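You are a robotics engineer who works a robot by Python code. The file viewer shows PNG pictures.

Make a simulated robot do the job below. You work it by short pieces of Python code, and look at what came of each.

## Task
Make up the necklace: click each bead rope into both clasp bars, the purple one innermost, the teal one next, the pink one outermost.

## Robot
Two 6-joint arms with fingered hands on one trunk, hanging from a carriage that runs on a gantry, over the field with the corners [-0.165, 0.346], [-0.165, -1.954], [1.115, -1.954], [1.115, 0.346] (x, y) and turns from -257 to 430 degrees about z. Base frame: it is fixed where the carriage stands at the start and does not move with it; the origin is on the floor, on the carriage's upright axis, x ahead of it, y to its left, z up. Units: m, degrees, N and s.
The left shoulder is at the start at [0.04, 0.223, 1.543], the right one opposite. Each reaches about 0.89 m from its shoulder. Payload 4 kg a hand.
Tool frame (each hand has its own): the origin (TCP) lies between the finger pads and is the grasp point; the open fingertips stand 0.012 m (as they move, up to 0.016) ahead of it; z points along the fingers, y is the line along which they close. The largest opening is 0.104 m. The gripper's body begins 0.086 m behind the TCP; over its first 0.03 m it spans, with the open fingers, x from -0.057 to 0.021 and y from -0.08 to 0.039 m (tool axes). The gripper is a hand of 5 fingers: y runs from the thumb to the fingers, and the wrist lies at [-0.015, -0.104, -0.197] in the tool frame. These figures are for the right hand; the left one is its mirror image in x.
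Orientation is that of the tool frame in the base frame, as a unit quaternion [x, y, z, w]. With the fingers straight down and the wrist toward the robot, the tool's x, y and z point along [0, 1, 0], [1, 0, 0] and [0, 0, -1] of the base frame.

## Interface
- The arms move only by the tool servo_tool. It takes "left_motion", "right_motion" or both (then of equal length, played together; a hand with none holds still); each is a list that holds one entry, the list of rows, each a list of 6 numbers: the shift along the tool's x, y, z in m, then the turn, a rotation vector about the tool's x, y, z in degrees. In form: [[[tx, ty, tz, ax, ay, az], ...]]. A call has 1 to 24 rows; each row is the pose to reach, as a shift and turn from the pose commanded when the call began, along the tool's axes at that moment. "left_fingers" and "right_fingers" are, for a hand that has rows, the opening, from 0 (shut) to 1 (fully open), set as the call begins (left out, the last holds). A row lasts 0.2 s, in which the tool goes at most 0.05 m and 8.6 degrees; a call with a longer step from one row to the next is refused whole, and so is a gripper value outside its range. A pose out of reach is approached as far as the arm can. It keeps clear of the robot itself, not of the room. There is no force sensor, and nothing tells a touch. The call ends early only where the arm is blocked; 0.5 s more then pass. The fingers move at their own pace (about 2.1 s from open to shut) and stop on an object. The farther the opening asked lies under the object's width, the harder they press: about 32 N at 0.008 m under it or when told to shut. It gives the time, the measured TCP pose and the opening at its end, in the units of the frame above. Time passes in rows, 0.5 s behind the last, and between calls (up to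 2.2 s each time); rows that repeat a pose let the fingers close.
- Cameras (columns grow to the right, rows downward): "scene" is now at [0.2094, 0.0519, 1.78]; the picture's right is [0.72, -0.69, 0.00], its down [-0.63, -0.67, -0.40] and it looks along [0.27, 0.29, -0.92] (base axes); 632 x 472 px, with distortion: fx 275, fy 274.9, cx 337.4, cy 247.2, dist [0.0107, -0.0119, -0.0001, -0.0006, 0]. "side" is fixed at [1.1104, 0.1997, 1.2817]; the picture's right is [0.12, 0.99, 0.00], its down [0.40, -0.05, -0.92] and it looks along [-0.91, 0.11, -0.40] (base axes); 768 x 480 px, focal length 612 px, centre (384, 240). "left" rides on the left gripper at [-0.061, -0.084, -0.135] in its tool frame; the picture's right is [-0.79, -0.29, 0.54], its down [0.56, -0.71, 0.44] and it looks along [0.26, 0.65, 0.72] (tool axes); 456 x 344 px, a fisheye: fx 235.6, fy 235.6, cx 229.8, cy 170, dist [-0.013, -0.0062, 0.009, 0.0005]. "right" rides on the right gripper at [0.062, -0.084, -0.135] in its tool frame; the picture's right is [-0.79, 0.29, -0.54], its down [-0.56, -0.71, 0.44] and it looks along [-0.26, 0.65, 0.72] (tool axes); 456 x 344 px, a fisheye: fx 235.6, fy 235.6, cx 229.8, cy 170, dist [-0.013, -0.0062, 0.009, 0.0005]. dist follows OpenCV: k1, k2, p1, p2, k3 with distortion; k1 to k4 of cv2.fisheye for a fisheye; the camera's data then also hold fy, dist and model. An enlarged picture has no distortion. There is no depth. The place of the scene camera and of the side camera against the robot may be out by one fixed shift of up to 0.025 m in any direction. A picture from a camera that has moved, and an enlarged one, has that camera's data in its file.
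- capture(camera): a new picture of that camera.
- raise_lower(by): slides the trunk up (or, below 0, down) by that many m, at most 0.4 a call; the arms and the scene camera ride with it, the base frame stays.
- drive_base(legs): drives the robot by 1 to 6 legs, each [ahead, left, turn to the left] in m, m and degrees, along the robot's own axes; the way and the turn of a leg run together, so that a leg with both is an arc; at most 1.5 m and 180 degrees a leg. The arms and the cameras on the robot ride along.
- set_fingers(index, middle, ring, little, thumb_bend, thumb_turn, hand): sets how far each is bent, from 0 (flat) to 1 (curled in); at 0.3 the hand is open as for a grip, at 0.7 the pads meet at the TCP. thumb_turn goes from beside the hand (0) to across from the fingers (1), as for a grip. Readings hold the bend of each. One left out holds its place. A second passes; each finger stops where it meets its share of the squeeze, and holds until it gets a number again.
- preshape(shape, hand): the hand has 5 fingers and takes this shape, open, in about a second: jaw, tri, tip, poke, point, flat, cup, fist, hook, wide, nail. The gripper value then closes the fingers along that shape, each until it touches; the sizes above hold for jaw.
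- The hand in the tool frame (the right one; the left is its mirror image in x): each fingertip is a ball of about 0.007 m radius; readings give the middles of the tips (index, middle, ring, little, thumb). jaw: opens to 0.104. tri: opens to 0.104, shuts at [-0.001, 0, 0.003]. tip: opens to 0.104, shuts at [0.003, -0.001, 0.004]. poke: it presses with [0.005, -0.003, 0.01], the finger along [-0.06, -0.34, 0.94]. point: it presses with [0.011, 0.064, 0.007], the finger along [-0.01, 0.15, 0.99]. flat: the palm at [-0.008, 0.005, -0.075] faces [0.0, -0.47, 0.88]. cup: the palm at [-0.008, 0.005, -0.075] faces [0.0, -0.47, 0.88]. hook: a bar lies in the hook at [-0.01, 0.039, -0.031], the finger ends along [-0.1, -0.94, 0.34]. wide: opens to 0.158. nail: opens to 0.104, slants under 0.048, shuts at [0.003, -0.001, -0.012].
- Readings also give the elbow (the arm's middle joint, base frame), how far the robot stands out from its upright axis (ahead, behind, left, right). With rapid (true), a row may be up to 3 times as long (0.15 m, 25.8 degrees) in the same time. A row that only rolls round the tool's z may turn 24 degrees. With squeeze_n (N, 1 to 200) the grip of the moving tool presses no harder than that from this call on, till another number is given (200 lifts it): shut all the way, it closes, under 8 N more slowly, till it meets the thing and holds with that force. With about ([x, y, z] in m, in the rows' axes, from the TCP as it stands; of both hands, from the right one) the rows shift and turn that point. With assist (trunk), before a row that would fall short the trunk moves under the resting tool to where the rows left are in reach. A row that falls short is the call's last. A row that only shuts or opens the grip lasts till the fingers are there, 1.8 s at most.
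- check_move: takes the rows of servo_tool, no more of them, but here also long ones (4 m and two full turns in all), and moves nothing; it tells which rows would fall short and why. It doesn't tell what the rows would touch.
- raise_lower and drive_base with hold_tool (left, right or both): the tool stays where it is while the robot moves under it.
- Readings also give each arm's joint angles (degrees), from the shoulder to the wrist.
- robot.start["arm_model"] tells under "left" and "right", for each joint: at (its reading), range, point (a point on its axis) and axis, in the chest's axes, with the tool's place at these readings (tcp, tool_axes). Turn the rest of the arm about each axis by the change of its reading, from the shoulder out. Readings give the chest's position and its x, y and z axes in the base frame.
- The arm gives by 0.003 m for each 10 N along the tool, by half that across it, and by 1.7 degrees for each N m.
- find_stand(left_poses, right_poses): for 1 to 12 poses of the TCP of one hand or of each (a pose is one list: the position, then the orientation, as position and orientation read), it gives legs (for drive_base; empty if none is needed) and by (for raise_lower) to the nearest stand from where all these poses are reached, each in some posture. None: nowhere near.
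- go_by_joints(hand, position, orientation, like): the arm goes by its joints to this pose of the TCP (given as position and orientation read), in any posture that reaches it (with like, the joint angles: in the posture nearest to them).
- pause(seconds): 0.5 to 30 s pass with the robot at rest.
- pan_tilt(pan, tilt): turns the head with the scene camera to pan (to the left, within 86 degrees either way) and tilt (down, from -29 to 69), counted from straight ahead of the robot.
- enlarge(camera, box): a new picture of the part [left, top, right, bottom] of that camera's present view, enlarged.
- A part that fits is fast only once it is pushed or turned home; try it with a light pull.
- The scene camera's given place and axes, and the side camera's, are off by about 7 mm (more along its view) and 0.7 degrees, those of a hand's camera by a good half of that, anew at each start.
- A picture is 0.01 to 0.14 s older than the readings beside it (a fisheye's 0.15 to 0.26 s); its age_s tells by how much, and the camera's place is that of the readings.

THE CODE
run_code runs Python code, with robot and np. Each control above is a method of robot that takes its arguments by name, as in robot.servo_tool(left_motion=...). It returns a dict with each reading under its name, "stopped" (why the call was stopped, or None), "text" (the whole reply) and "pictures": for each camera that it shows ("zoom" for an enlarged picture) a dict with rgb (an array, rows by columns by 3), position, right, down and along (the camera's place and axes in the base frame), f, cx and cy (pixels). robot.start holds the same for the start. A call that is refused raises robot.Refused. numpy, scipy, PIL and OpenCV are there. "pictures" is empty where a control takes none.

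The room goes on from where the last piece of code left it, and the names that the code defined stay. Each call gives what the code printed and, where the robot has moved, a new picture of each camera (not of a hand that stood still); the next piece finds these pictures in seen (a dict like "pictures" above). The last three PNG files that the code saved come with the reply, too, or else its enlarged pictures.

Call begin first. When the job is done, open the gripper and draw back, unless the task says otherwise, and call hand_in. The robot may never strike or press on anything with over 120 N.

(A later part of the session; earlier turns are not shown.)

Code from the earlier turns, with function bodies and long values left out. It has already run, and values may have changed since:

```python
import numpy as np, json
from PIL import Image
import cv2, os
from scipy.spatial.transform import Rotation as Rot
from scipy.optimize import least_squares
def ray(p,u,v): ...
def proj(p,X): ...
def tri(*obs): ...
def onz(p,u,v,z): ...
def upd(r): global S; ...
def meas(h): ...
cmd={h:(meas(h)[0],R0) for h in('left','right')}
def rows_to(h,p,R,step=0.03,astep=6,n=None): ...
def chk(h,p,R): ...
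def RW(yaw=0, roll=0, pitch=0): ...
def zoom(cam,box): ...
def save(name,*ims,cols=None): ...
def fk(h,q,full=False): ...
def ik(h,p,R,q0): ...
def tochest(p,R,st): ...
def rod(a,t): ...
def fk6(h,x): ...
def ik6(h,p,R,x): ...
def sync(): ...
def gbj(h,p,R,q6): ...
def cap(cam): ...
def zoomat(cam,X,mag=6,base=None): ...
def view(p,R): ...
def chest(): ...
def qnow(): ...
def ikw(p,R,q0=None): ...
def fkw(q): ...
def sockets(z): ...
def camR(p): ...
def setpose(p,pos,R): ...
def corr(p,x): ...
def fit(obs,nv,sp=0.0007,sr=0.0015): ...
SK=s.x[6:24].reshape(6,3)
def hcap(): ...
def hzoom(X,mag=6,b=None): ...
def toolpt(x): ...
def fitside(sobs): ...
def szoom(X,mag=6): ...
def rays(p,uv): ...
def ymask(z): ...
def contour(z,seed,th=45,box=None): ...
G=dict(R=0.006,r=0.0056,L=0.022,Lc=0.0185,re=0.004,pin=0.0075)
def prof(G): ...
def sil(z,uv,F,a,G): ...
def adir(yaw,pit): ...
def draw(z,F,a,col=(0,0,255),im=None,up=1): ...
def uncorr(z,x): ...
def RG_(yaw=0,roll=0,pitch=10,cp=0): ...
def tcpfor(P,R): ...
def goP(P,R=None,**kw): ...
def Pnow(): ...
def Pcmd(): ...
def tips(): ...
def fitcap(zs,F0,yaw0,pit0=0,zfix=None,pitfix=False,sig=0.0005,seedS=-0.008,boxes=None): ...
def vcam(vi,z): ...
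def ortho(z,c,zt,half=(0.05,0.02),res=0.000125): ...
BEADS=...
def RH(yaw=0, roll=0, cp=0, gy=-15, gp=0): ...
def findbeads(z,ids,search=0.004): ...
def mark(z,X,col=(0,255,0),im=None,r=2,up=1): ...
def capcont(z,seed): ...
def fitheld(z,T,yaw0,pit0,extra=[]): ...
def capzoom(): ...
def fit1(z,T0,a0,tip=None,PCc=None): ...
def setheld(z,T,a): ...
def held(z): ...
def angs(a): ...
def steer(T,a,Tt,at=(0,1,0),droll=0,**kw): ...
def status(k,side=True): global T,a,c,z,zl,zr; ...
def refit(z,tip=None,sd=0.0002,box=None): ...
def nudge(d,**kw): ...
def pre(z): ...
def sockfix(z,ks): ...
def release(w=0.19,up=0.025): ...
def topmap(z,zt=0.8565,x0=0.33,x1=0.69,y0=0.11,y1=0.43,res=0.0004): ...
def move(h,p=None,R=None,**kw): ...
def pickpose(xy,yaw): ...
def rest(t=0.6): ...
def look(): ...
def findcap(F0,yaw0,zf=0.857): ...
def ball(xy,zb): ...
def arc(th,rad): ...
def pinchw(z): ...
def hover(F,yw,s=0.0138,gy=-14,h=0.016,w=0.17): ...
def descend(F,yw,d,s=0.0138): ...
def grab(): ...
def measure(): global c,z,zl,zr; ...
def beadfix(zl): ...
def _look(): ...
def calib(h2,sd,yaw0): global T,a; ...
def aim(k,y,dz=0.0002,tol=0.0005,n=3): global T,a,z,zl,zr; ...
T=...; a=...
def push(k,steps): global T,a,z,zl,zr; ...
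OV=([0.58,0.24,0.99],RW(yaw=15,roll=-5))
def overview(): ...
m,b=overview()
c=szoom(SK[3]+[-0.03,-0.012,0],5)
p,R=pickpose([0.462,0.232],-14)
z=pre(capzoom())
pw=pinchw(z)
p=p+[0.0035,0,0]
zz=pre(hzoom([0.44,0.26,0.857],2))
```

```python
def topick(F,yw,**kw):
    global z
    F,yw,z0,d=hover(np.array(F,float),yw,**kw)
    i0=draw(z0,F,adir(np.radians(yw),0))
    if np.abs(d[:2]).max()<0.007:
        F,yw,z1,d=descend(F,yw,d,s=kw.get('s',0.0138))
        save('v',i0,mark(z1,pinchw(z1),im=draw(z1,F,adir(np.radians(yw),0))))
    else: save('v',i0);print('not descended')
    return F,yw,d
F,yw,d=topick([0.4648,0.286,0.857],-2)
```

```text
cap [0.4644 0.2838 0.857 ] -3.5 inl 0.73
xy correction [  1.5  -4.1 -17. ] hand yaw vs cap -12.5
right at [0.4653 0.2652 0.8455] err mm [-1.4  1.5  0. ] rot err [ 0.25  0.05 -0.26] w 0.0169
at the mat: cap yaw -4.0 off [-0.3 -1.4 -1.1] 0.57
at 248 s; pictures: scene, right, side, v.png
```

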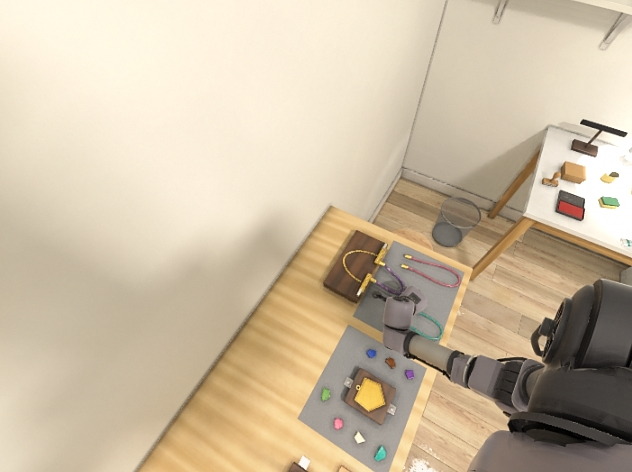

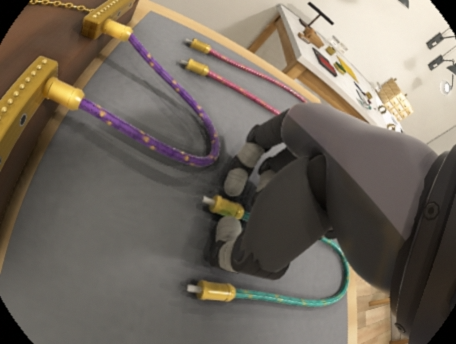

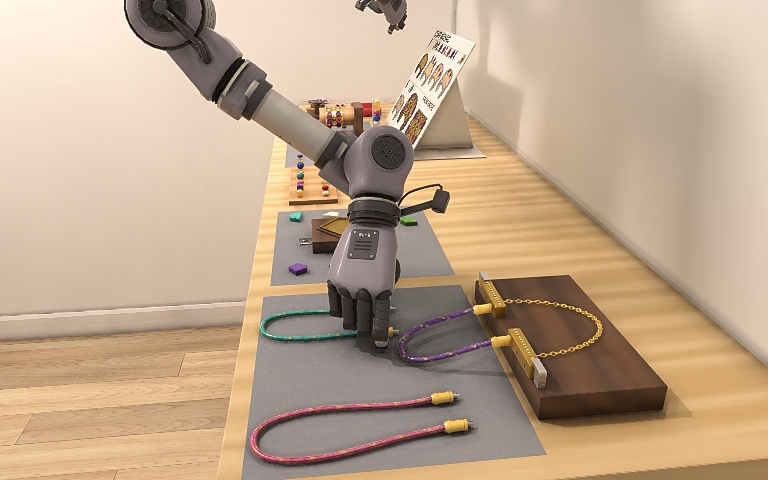

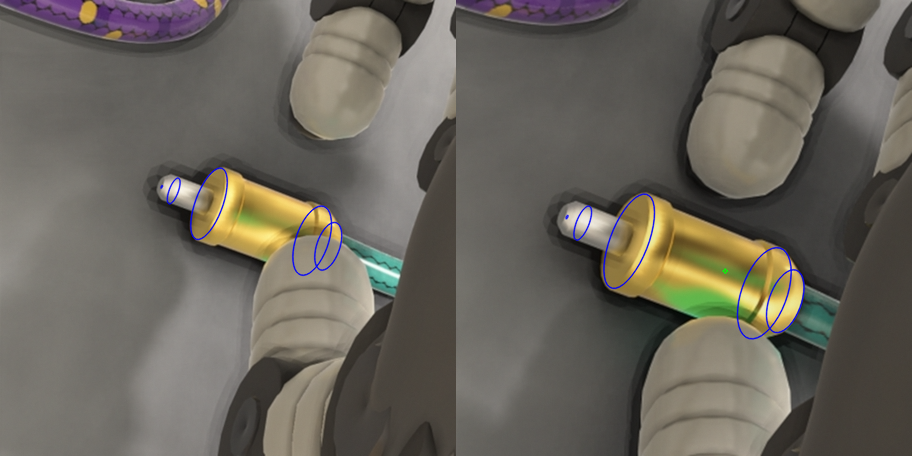

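```python
nudge([0,-0.7,0],quiet=True)
grab()
goP([0.465,0.280,0.895],step=0.007,squeeze_n=8)
goP([0.485,0.335,0.915],step=0.008)
goP([0.530,0.345,0.915],step=0.008);rest()
```

```text
right at [0.4661 0.2629 0.8451] err mm [-0.6 -0.1 -0.4] rot err [ 0.16 -0.02 -0.26] w 0.005
[0.0079, 0.0079, -0.0111] [-0.0003, -0.0116, -0.0123]
right at [0.4658 0.2636 0.8533] err mm [-0.9  0.6 -0.2] rot err [ 0.16 -0.02 -0.1 ] w 0.005
right at [0.4662 0.2776 0.8838] err mm [0.4 2.  0.3] rot err [ 0.16 -0.02 -0.1 ] w 0.0048
right at [0.4852 0.3311 0.904 ] err mm [-0.6  0.5  0.5] rot err [ 0.16 -0.02 -0.1 ] w 0.0048
right at [0.5311 0.3418 0.9051] err mm [0.3 1.2 1.6] rot err [ 0.18  0.14 -0.1 ] w 0.0048
at 257 s; pictures: scene, right, side
```

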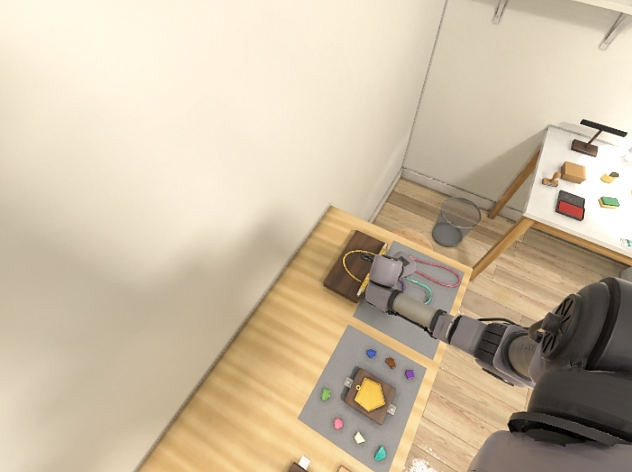

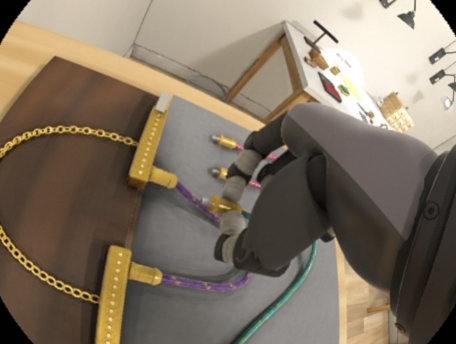

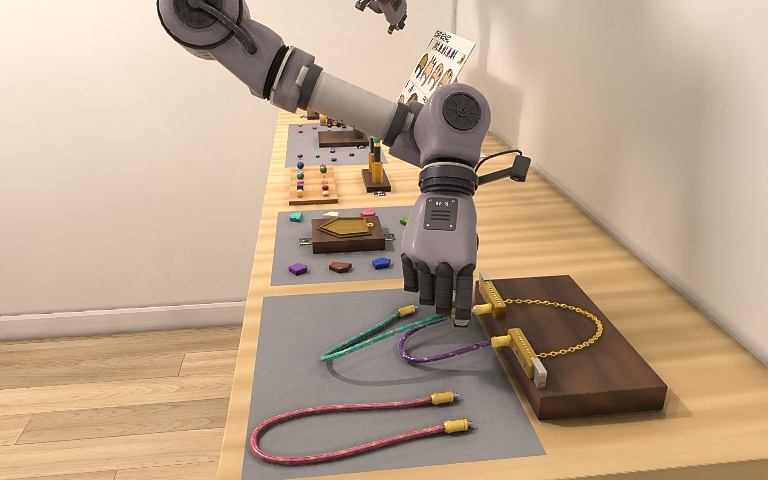

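```python
goP([0.572,0.352,0.912],RH(-16,-10),step=0.007,astep=4)
move('right',squeeze_n=12,fingers=0,hold=2)
measure()
```

```text
right at [0.5686 0.3482 0.9007] err mm [-1.1  0.1  0.2] rot err [ 0.2  -0.16  0.03] w 0.0045
right at [0.5688 0.3484 0.9009] err mm [-0.9  0.3  0.4] rot err [ 0.1  -0.22  0.03] w 0.0042
beads L5 R12 shift [ 0.23 -0.39 -0.52] [-0.01 -0.01 -0.07] rms mm 0.05
at 264 s; pictures: scene, right, side, v.png
```

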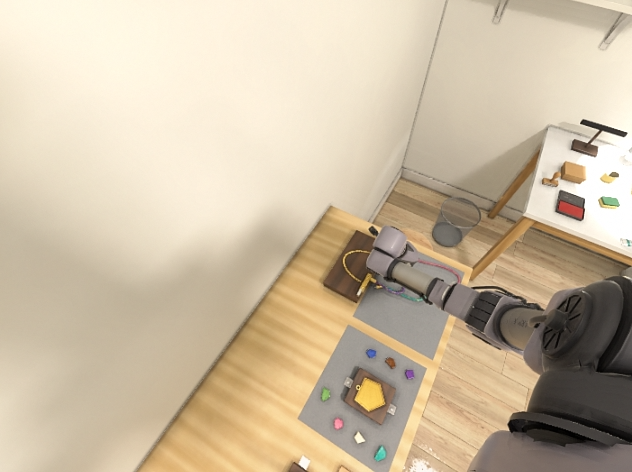

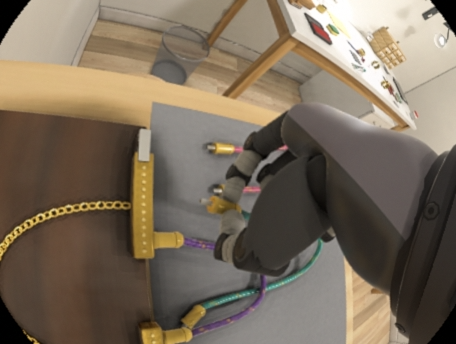

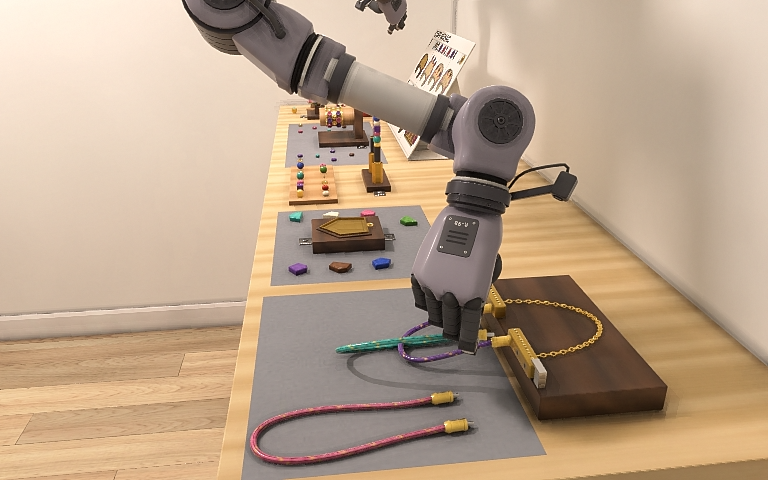

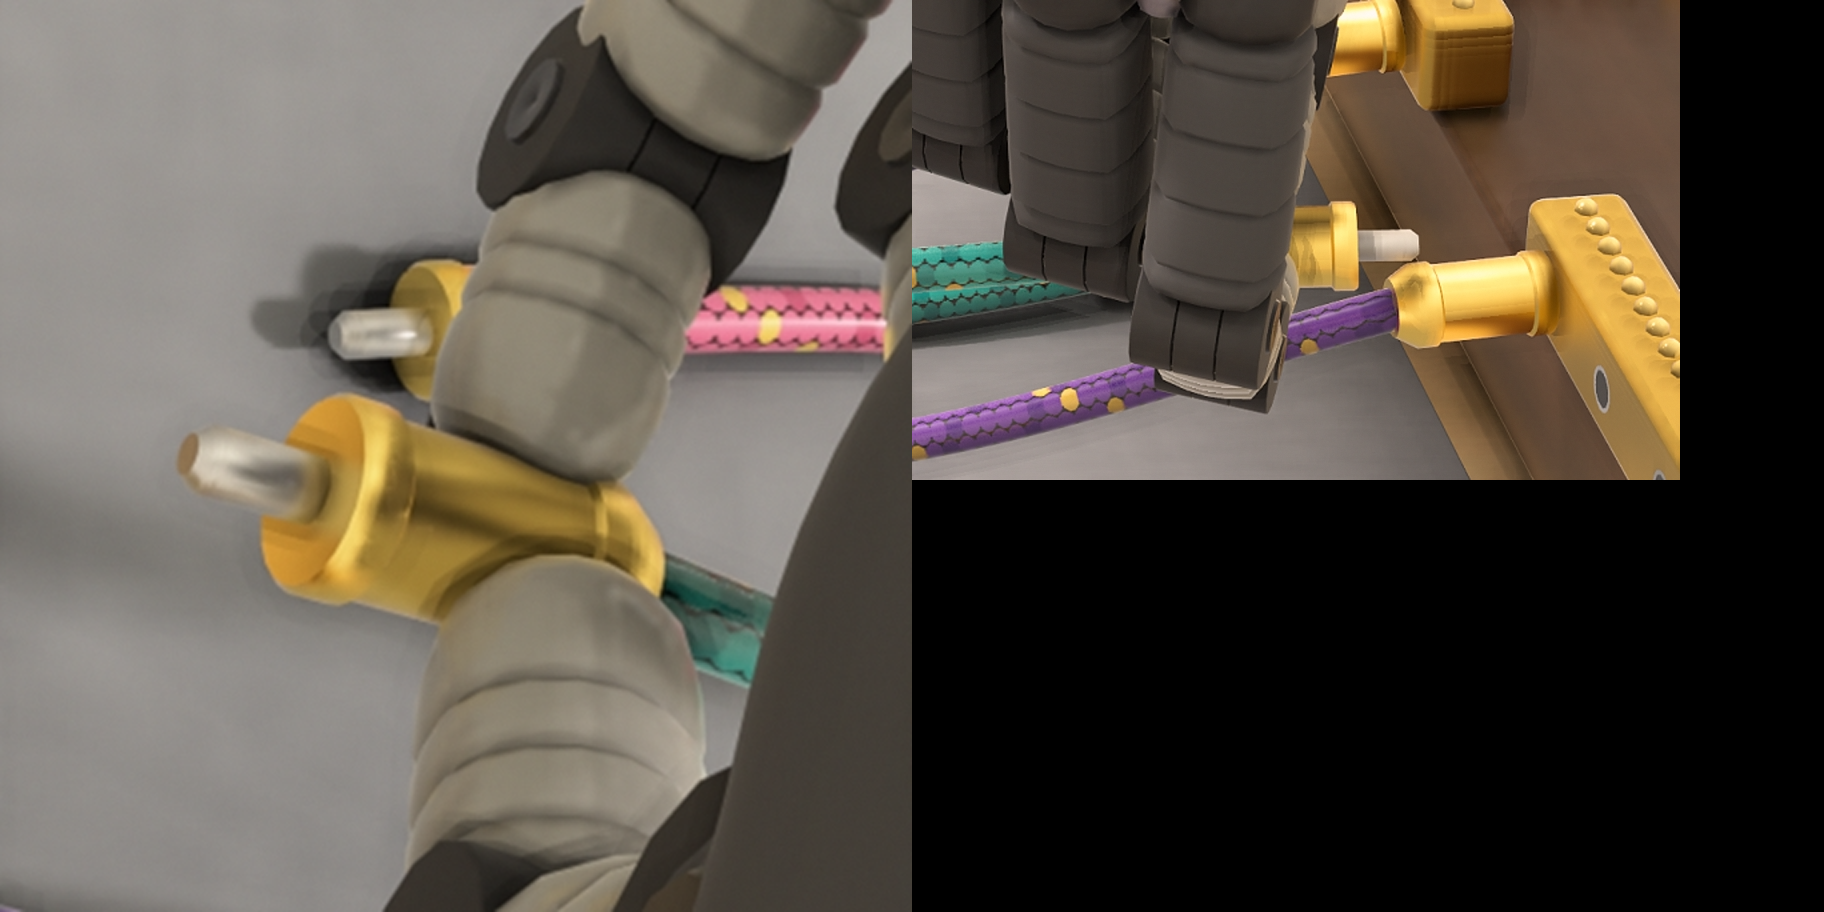

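```python
calib((188,455),(506,245),-14)
def rollnow():
    u=cmd['right'][1].apply([0.27,0.963,0]);return np.degrees(np.arcsin(u[2]))
print(rollnow())
steer(T,a,SK[4]+[0.001,-0.022,0.008],droll=-33-rollnow(),step=0.005,astep=3)
print(rollnow())
status(4)
```

```text
tip [0.5743 0.3764 0.9131] [0.3518 0.3518]
yaw,pitch [-14.    1.6] dT [ 0.03 -0.01  0.02] inl 0.6
in cam [-0.0188  0.0197  0.1491] [-0.8301 -0.3246 -0.4533] axis to pinch mm [-0.  -0.   0.9] s -15.3
-10.000684089991514
right at [0.5731 0.3534 0.8857] err mm [-0.   1.3  1. ] rot err [ 0.41 -0.03 -0.22] w 0.0032
-32.751583902590205
beads L12 R12 shift [ 0.81 -0.08  0.91] [-0.01  0.19 -0.1 ] rms mm 0.11
tip-socket mm [  1.9 -21.1   6.7] angles [-0.2  0.1] w 0.0032
at 269 s; pictures: scene, right, side, w.png, v.png
```

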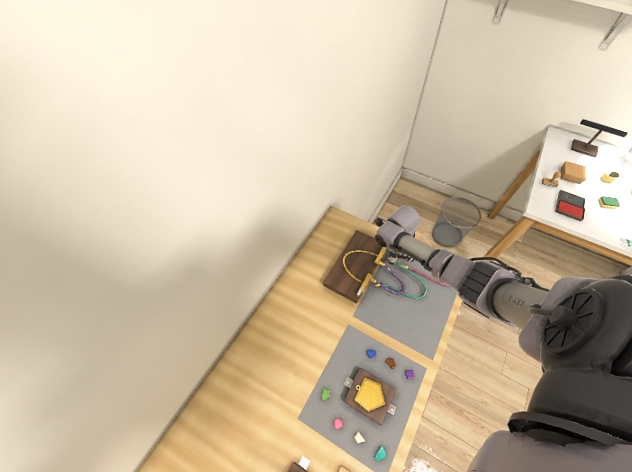

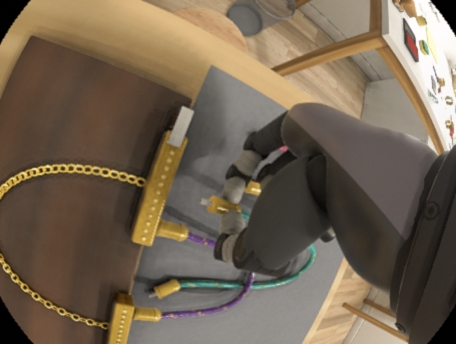

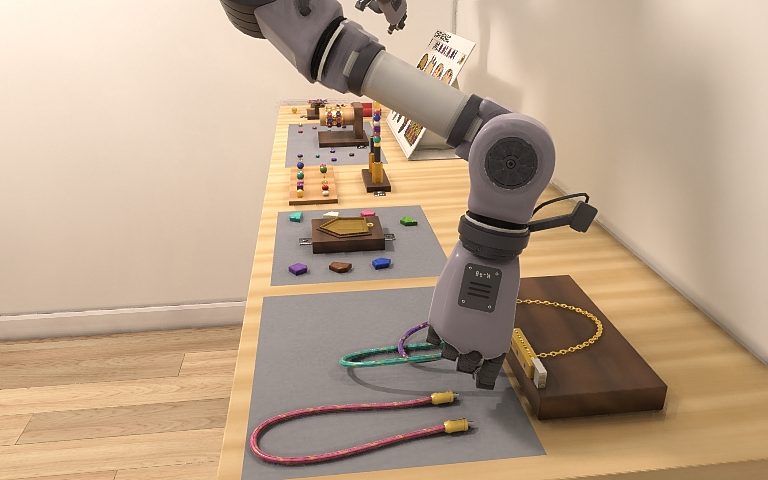

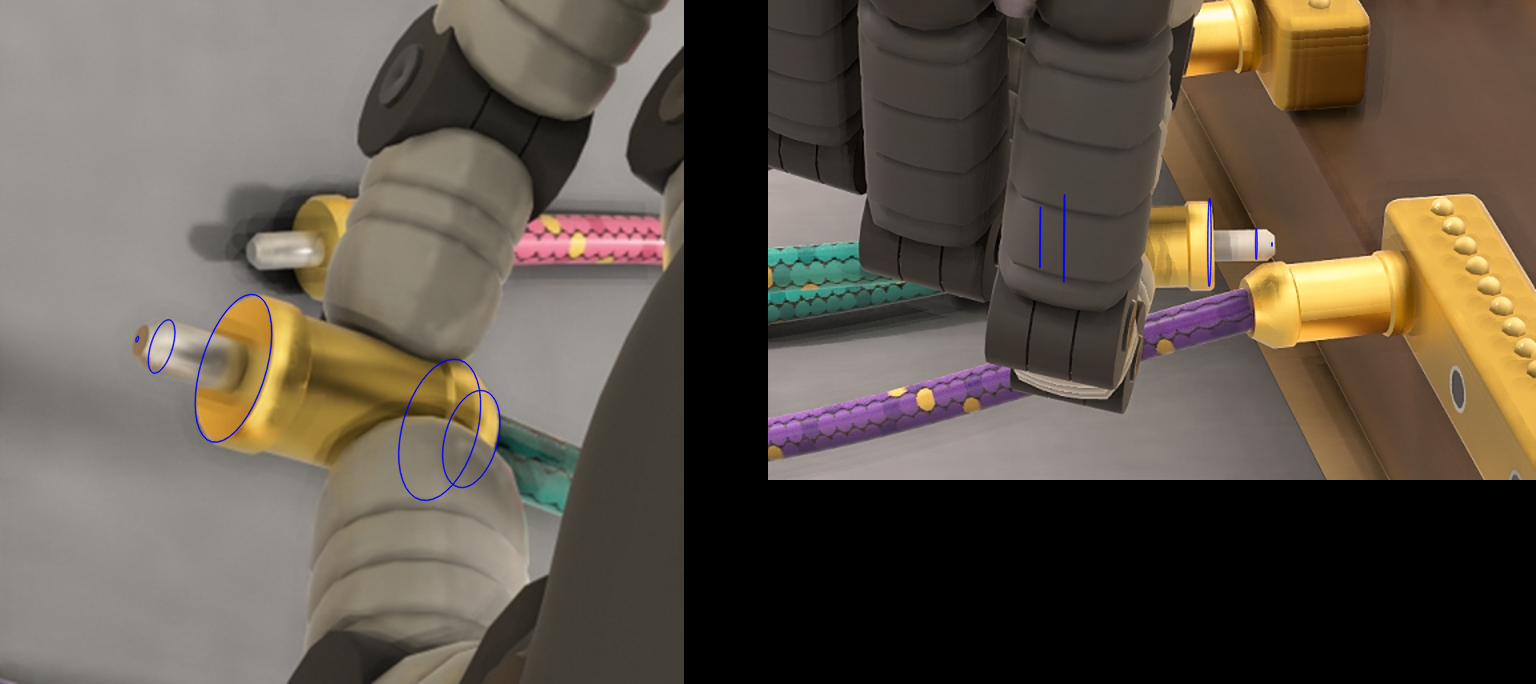

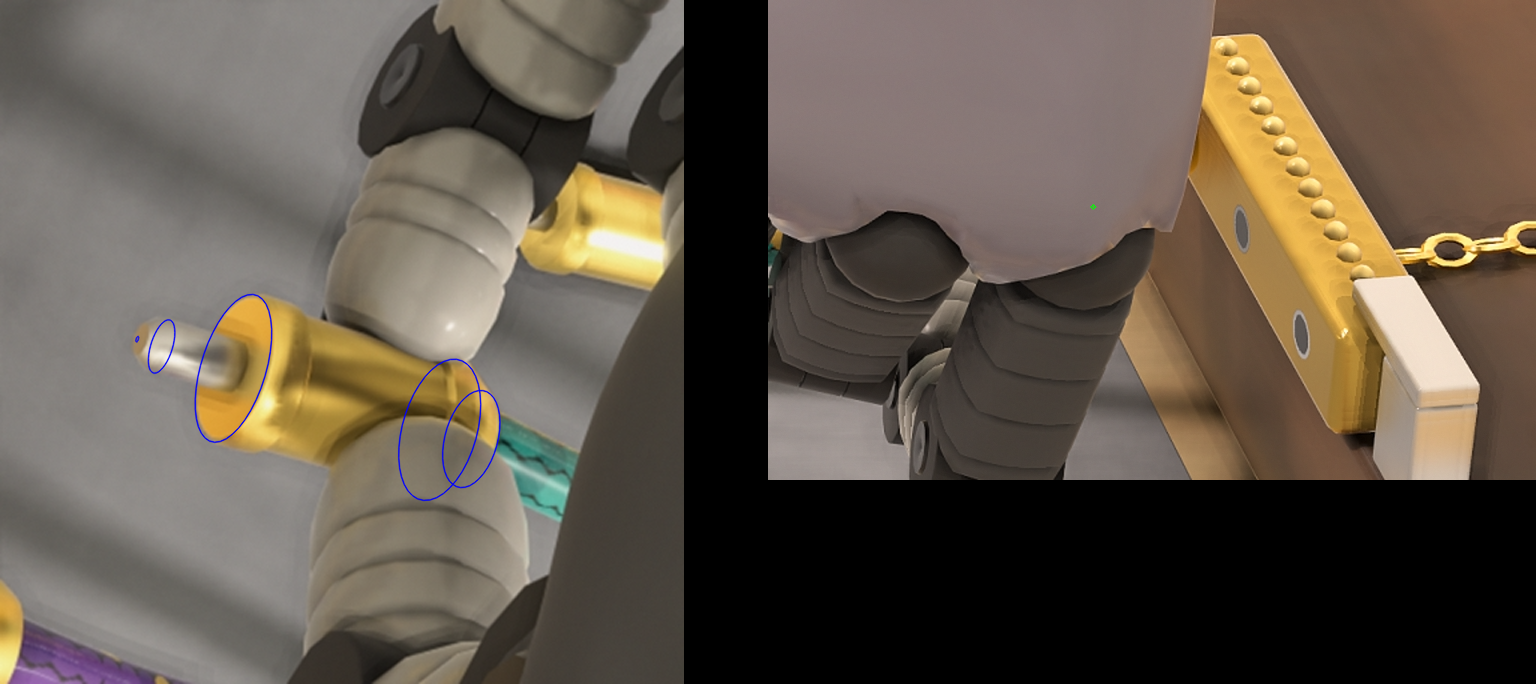

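```python
steer(T,a,SK[4]+[0,-0.007,0],step=0.003)
z,zl,zr,ob=look();T,a=held(z);print((T-SK[4])*1e3)
ok=aim(4,-0.002)
save('v',mark(z,SK[4],(255,0,0),draw(z,T-G['pin']*a,a,up=1.5),up=1.5),hzoom(SK[4]+[-0.01,-0.01,0],3))
```

```text
right at [0.5714 0.3669 0.8777] err mm [ 0.   0.7 -0.3] rot err [ 0.38 -0.09  0.1 ] w 0.0032
beads L12 R12 shift [ 0.79 -0.14 -0.66] [ 0.    0.13 -0.1 ] rms mm 0.11
[ 0.5334 -7.6079 -0.2822]
beads L12 R9 shift [ 0.16 -0.14  0.2 ] [-0.01  0.17 -0.01] rms mm 0.1
  tip-socket [ 0.2 -1.5  0.8] [0.3 0.2]
beads L11 R9 shift [ 1.3  -0.84 -0.61] [-0.02  0.04 -0.05] rms mm 0.1
  tip-socket [-0.2 -2.9 -0.3] [0.3 0.3]
beads L12 R9 shift [ 1.25  0.01 -1.06] [0.01 0.12 0.01] rms mm 0.11
  tip-socket [ 0.2 -1.6  0.7] [0.3 0.2]
at 275 s; pictures: scene, right, side, v.png
```

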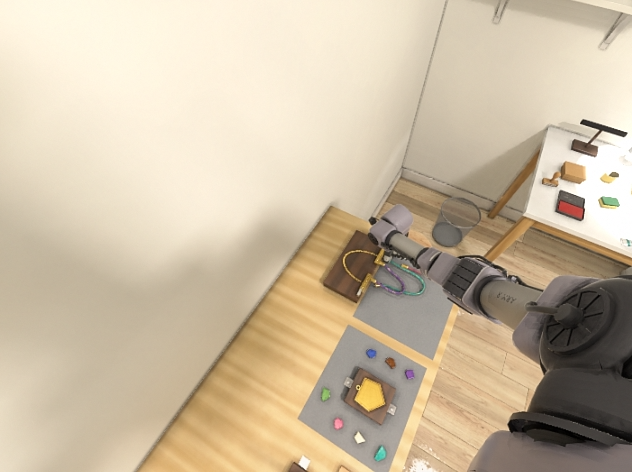

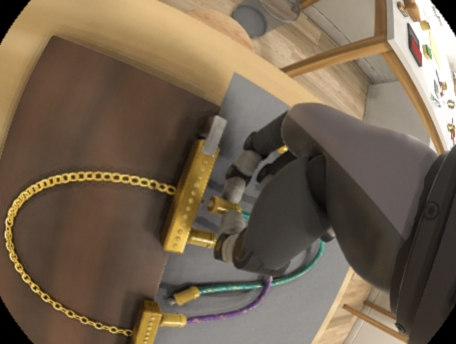

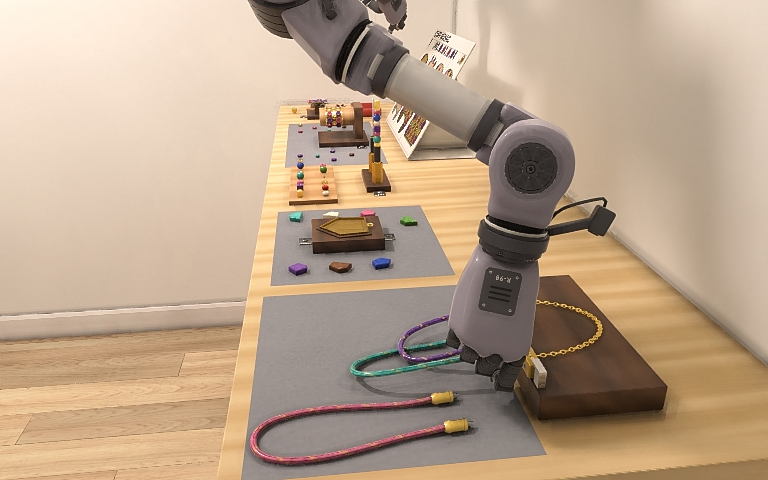

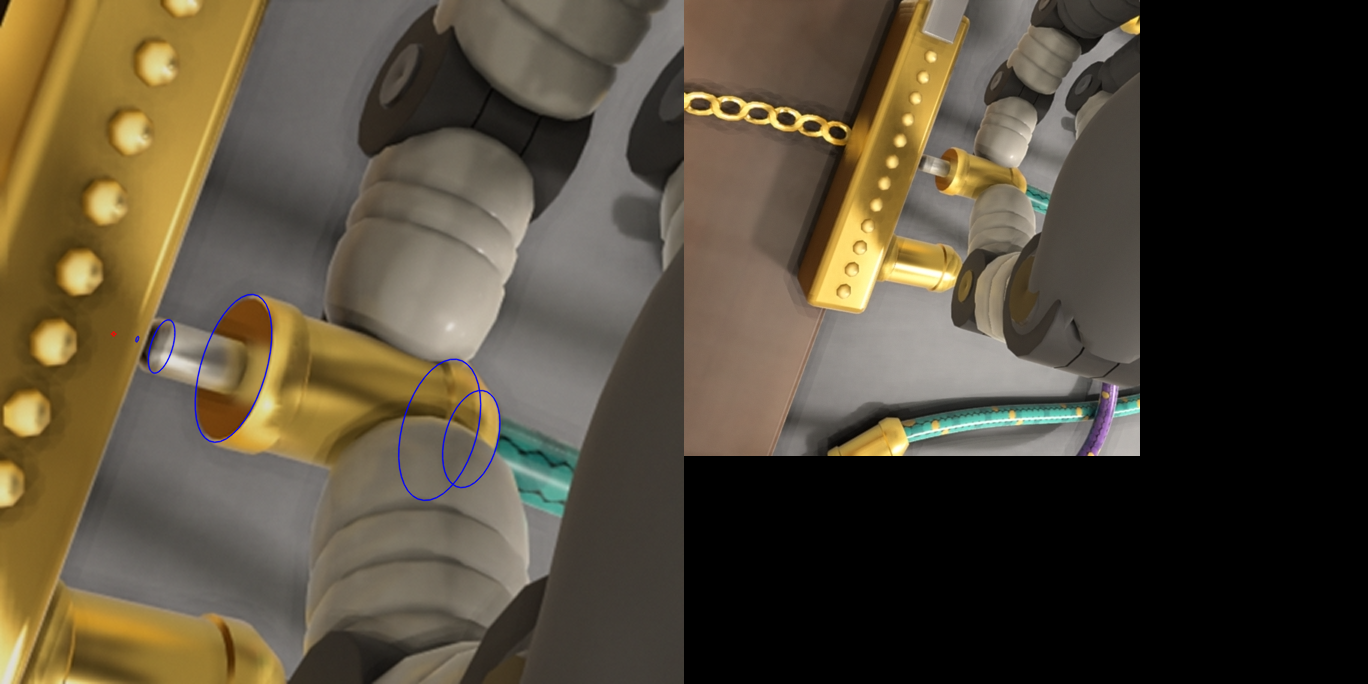

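```python
push(4,[[-0.1,4.5,-0.3],[0,3,0]])
```

```text
right at [0.5713 0.3767 0.879 ] err mm [ 0.6 -0.1  0.8] rot err [ 0.41 -0.16 -0.  ] w 0.0032
beads L11 R9 shift [-3.7  0.5  0.1] [ 0.01  0.15 -0.09] rms mm 0.07
  model tip [-4.9  2.   0.3] lag 0.0
right at [0.5709 0.3767 0.8778] err mm [ 0.2 -3.1 -0.4] rot err [ 0.35 -0.24  0.11] w 0.0037
beads L11 R9 shift [ 0.24 -0.68 -0.01] [-0.02  0.07 -0.05] rms mm 0.08
  model tip [ 0.   3.3 -0.5] lag -3.0
at 278 s; pictures: scene, right, side, v.png
```

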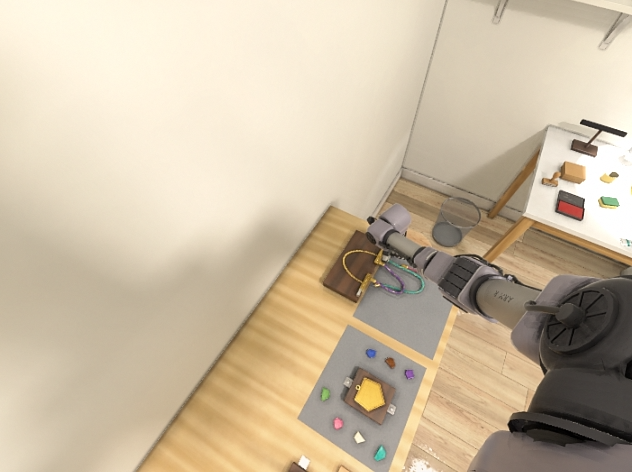

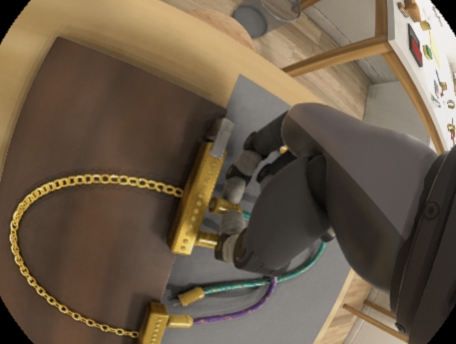

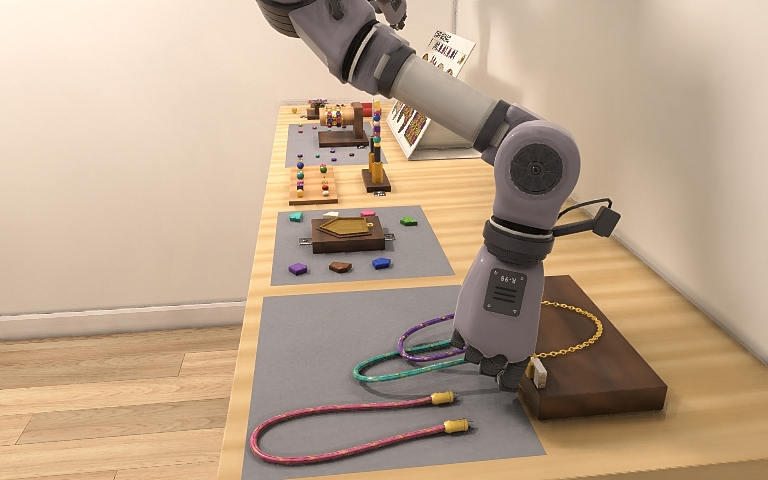

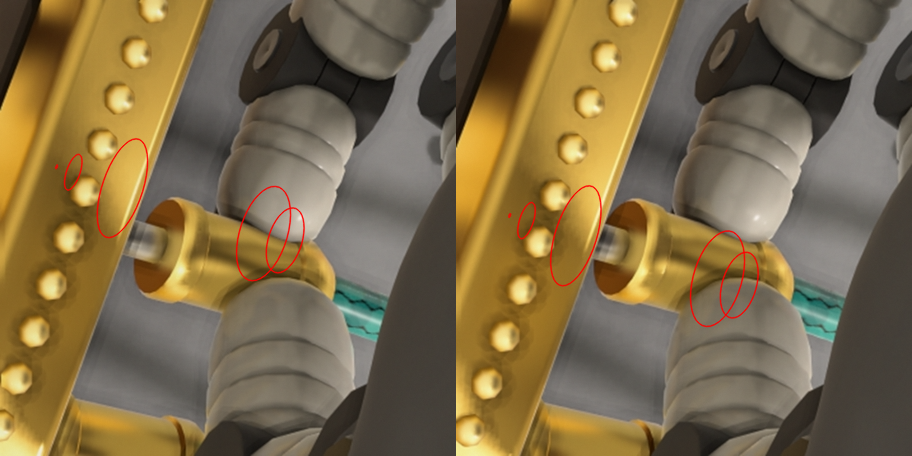

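```python
def beadfix(zl):
    ob0=[(z,i,uv) for z,ids in zl for i,uv in findbeads(z,ids) if 8<uv[0]<448 and 8<uv[1]<448]
    def ap(z,x): return setpose(z,z['position']+x[:3],Rot.from_rotvec(x[3:])*camR(z))
    def solve(ob,loss):
        zz={id(z):z for z,_,_ in ob};gr=[(z,np.array([i for q,i,_ in ob if q is z]),np.array([uv for q,_,uv in ob if q is z])) for z in zz.values()]
        def f(x):
            r=[((proj(ap(z,x),BEADS[ii])-uv)/z['f']*np.linalg.norm(BEADS[ii]-z['position'],axis=1)[:,None]/0.00025).ravel() for z,ii,uv in gr]
            return np.concatenate(r+[x[:3]/0.0010,x[3:]/0.002])
        return least_squares(f,np.zeros(6),x_scale=1e-3,loss=loss)
    best=None
    for sl in(0,1,-1):
      for sr in(0,1,-1):
        ob=[(z,i+(sl if i<12 else sr),uv) for z,i,uv in ob0 if (i+(sl if i<12 else sr))//12==i//12]
        s=solve(ob,'cauchy');cost=s.cost+1.0*(len(ob0)-len(ob))+np.sum(((s.x[:3]-[0.0005,0,0])/0.001)**2)
        if best is None or cost<best[0]: best=(cost,s,ob)
    _,s,ob=best
    e=np.linalg.norm(s.fun[:-6].reshape(-1,2),axis=1)*.25
    ob=[o for o,k in zip(ob,e) if k<0.3];s=solve(ob,'linear')
    print('beads L%d R%d'%(sum(i<12 for _,i,_ in ob),sum(i>=12 for _,i,_ in ob)),'shift',(s.x[:3]*1e3).round(2),np.degrees(s.x[3:]).round(2),'rms mm',(np.sqrt(np.mean(s.fun[:-6]**2))*.25).round(2))
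    return (lambda z: ap(z,s.x)),ob
push(4,[[0,3,0.2],[0,3,0],[0,2.5,0]])
```

```text
right at [0.5697 0.3783 0.8793] err mm [-1.  -4.5  0.9] rot err [ 0.3  -0.08 -0.14] w 0.0037
beads L11 R9 shift [ 1.09 -0.62 -0.22] [-0.02  0.06 -0.03] rms mm 0.09
  model tip [0.6 5.2 0.3] lag -4.4
right at [0.5719 0.38   0.8786] err mm [ 1.2 -5.8  0.2] rot err [ 0.02 -0.13 -0.22] w 0.0037
beads L11 R8 shift [ 0.32 -1.1  -0.29] [-0.03  0.13  0.11] rms mm 0.11
  model tip [ 0.6  8.5 -0. ] lag -2.6
right at [0.5711 0.3843 0.8779] err mm [ 0.4 -4.  -0.5] rot err [ 0.13 -0.21 -0.09] w 0.0044
beads L11 R8 shift [ 0.5  -0.83 -0.82] [-0.01  0.01 -0.05] rms mm 0.11
  model tip [ 0.9 10.  -0. ] lag -4.0
at 283 s; pictures: scene, right, side, v.png
```

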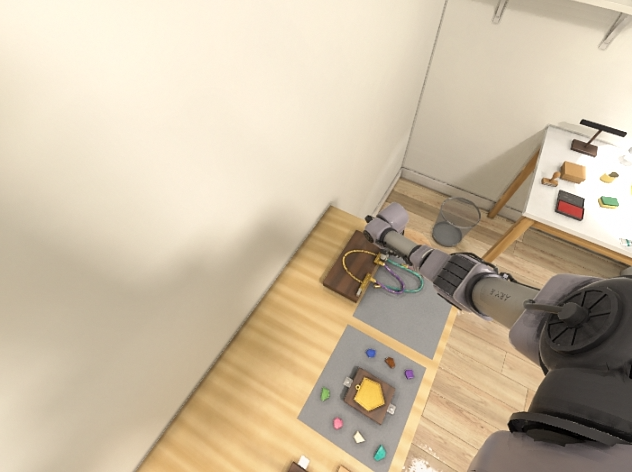

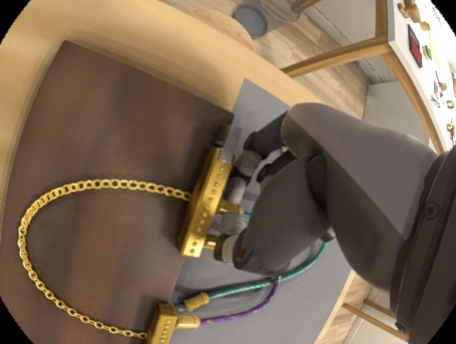

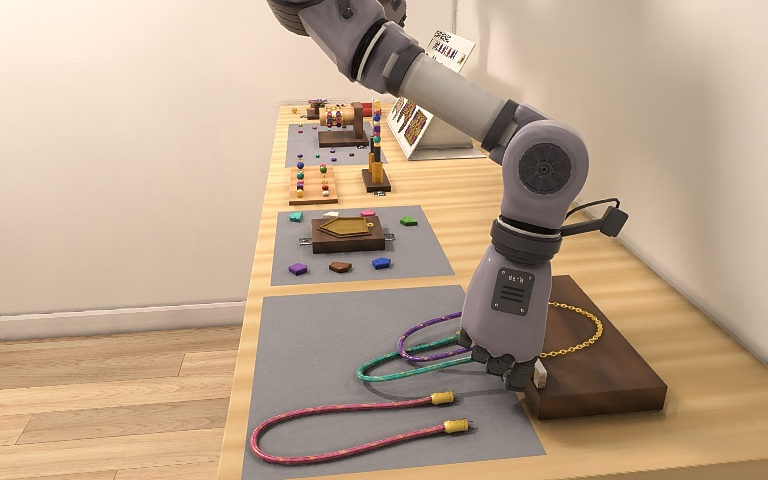

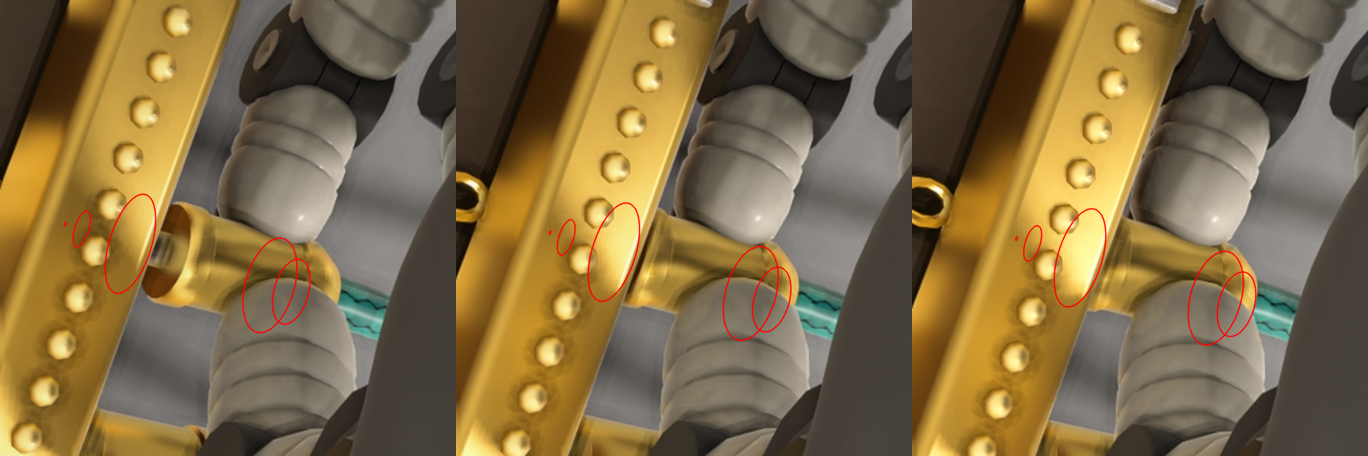

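```python
push(4,[[-0.5,1.5,0],[0,-7,0],[0,-4,0]])
Image.open('v.png').save('u.png')
nudge([0,3,0]);release(w=0.17)
move('right',cmd['right'][0]+[0,-0.02,0.03],step=0.01)
m,b=overview();save('v',m)
c=szoom(SK[3]+[-0.02,-0.03,0],4);save('w',c)
```

```text
right at [0.5708 0.3845 0.8781] err mm [ 0.6 -5.3 -0.3] rot err [-0.03 -0.19 -0.04] w 0.0044
beads L11 R9 shift [ 0.58 -0.82 -0.86] [-0.01 -0.   -0.04] rms mm 0.12
  model tip [ 0.6 10.2  0.2] lag -5.2
right at [0.5703 0.3836 0.8796] err mm [0.1 0.8 1.2] rot err [ 0.37 -0.17 -0.16] w 0.0044
beads L11 R9 shift [ 0.48 -0.65  0.83] [-0.03  0.11 -0.02] rms mm 0.1
  model tip [0.1 9.5 0.6] lag 0.7
right at [0.5688 0.3813 0.8792] err mm [-1.4  2.5  0.8] rot err [ 0.66 -0.12 -0.08] w 0.0044
beads L11 R9 shift [ 0.51 -0.25 -0.6 ] [ 0.    0.02 -0.07] rms mm 0.1
  model tip [-0.5  7.9  1.2] lag 2.6
right at [0.5702 0.3828 0.8792] err mm [-0.   1.   0.8] rot err [ 0.29 -0.15  0.13] w 0.0041
right at [0.5702 0.3829 0.8792] err mm [-0.   1.1  0.8] rot err [ 0.37 -0.17 -0.16] w 0.0189
right at [0.5845 0.3763 0.8993] err mm [ 0.7 -1.1 -0.1] rot err [ 0.37 -0.17 -0.16] w 0.0189
right at [0.583  0.3579 0.9287] err mm [-0.8  0.5 -0.7] rot err [ 0.37 -0.17 -0.16] w 0.0189
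at 297 s; pictures: scene, right, side, u.png, v.png, w.png
```

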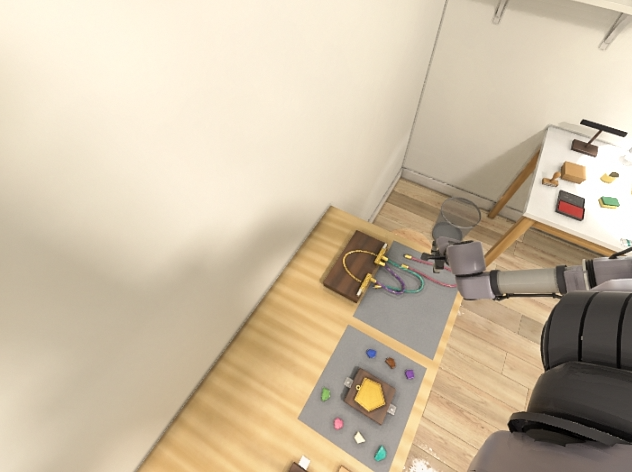

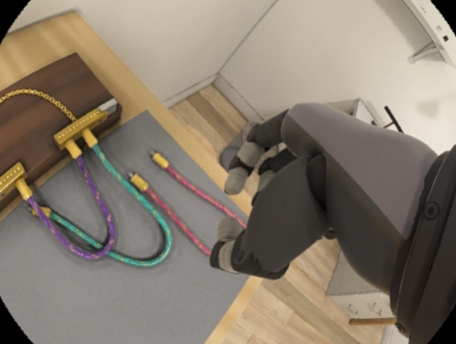

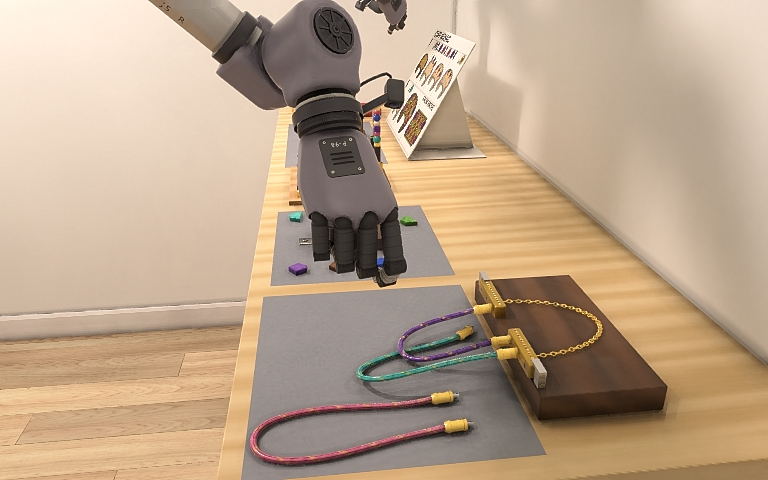

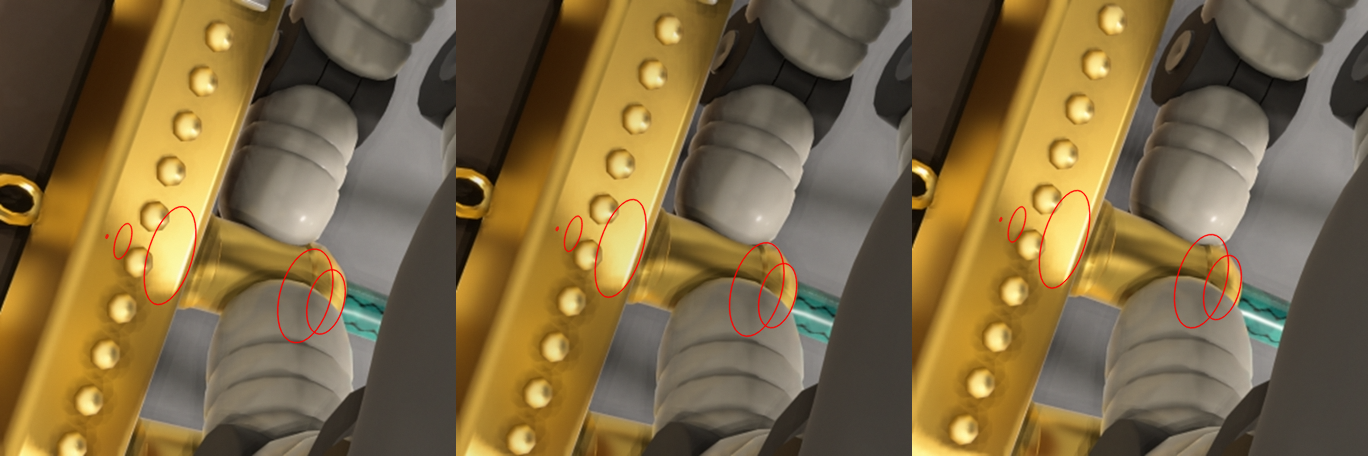

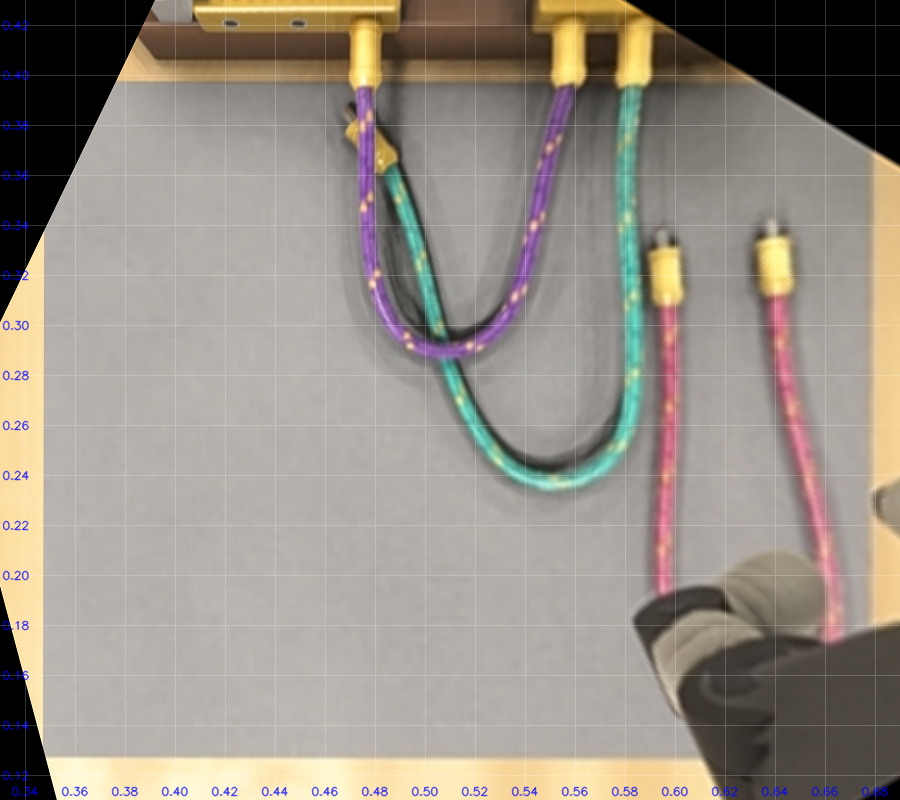

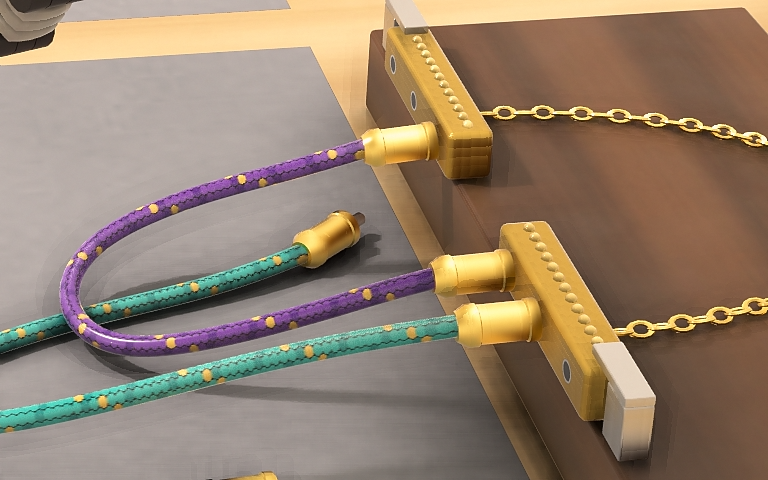

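```python
def ropehover(xy,yaw,box=0.06):
    p,R=pickpose(xy,yaw)
    move('right',p+[0,0,0.07],R,fingers=0.17,step=0.02,quiet=True)
    move('right',p+[0,0,0.02],R,step=0.01,quiet=True);rest()
    z=pre(capzoom());pw=pinchw(z);zz=pre(hzoom(pw+[0,0.02,-0.016],3));print(pw)
    m=topmap(zz,zt=0.855,x0=round(xy[0]-box,2),x1=round(xy[0]+box,2),y0=round(xy[1]-0.04,2),y1=round(xy[1]+0.09,2),res=0.0003)
    u=(pw[0]-round(xy[0]-box,2))/0.0003;v=(round(xy[1]+0.09,2)-pw[1])/0.0003;cv2.circle(m,(int(u),int(v)),4,(255,0,0),2)
    save('v',mark(z,[[pw[0],pw[1],0.855]]),m);return p,R
p,R=ropehover([0.515,0.267],2)
```

```text
[0.5142 0.2683 0.8765]
at 300 s; pictures: scene, right, side, v.png
```

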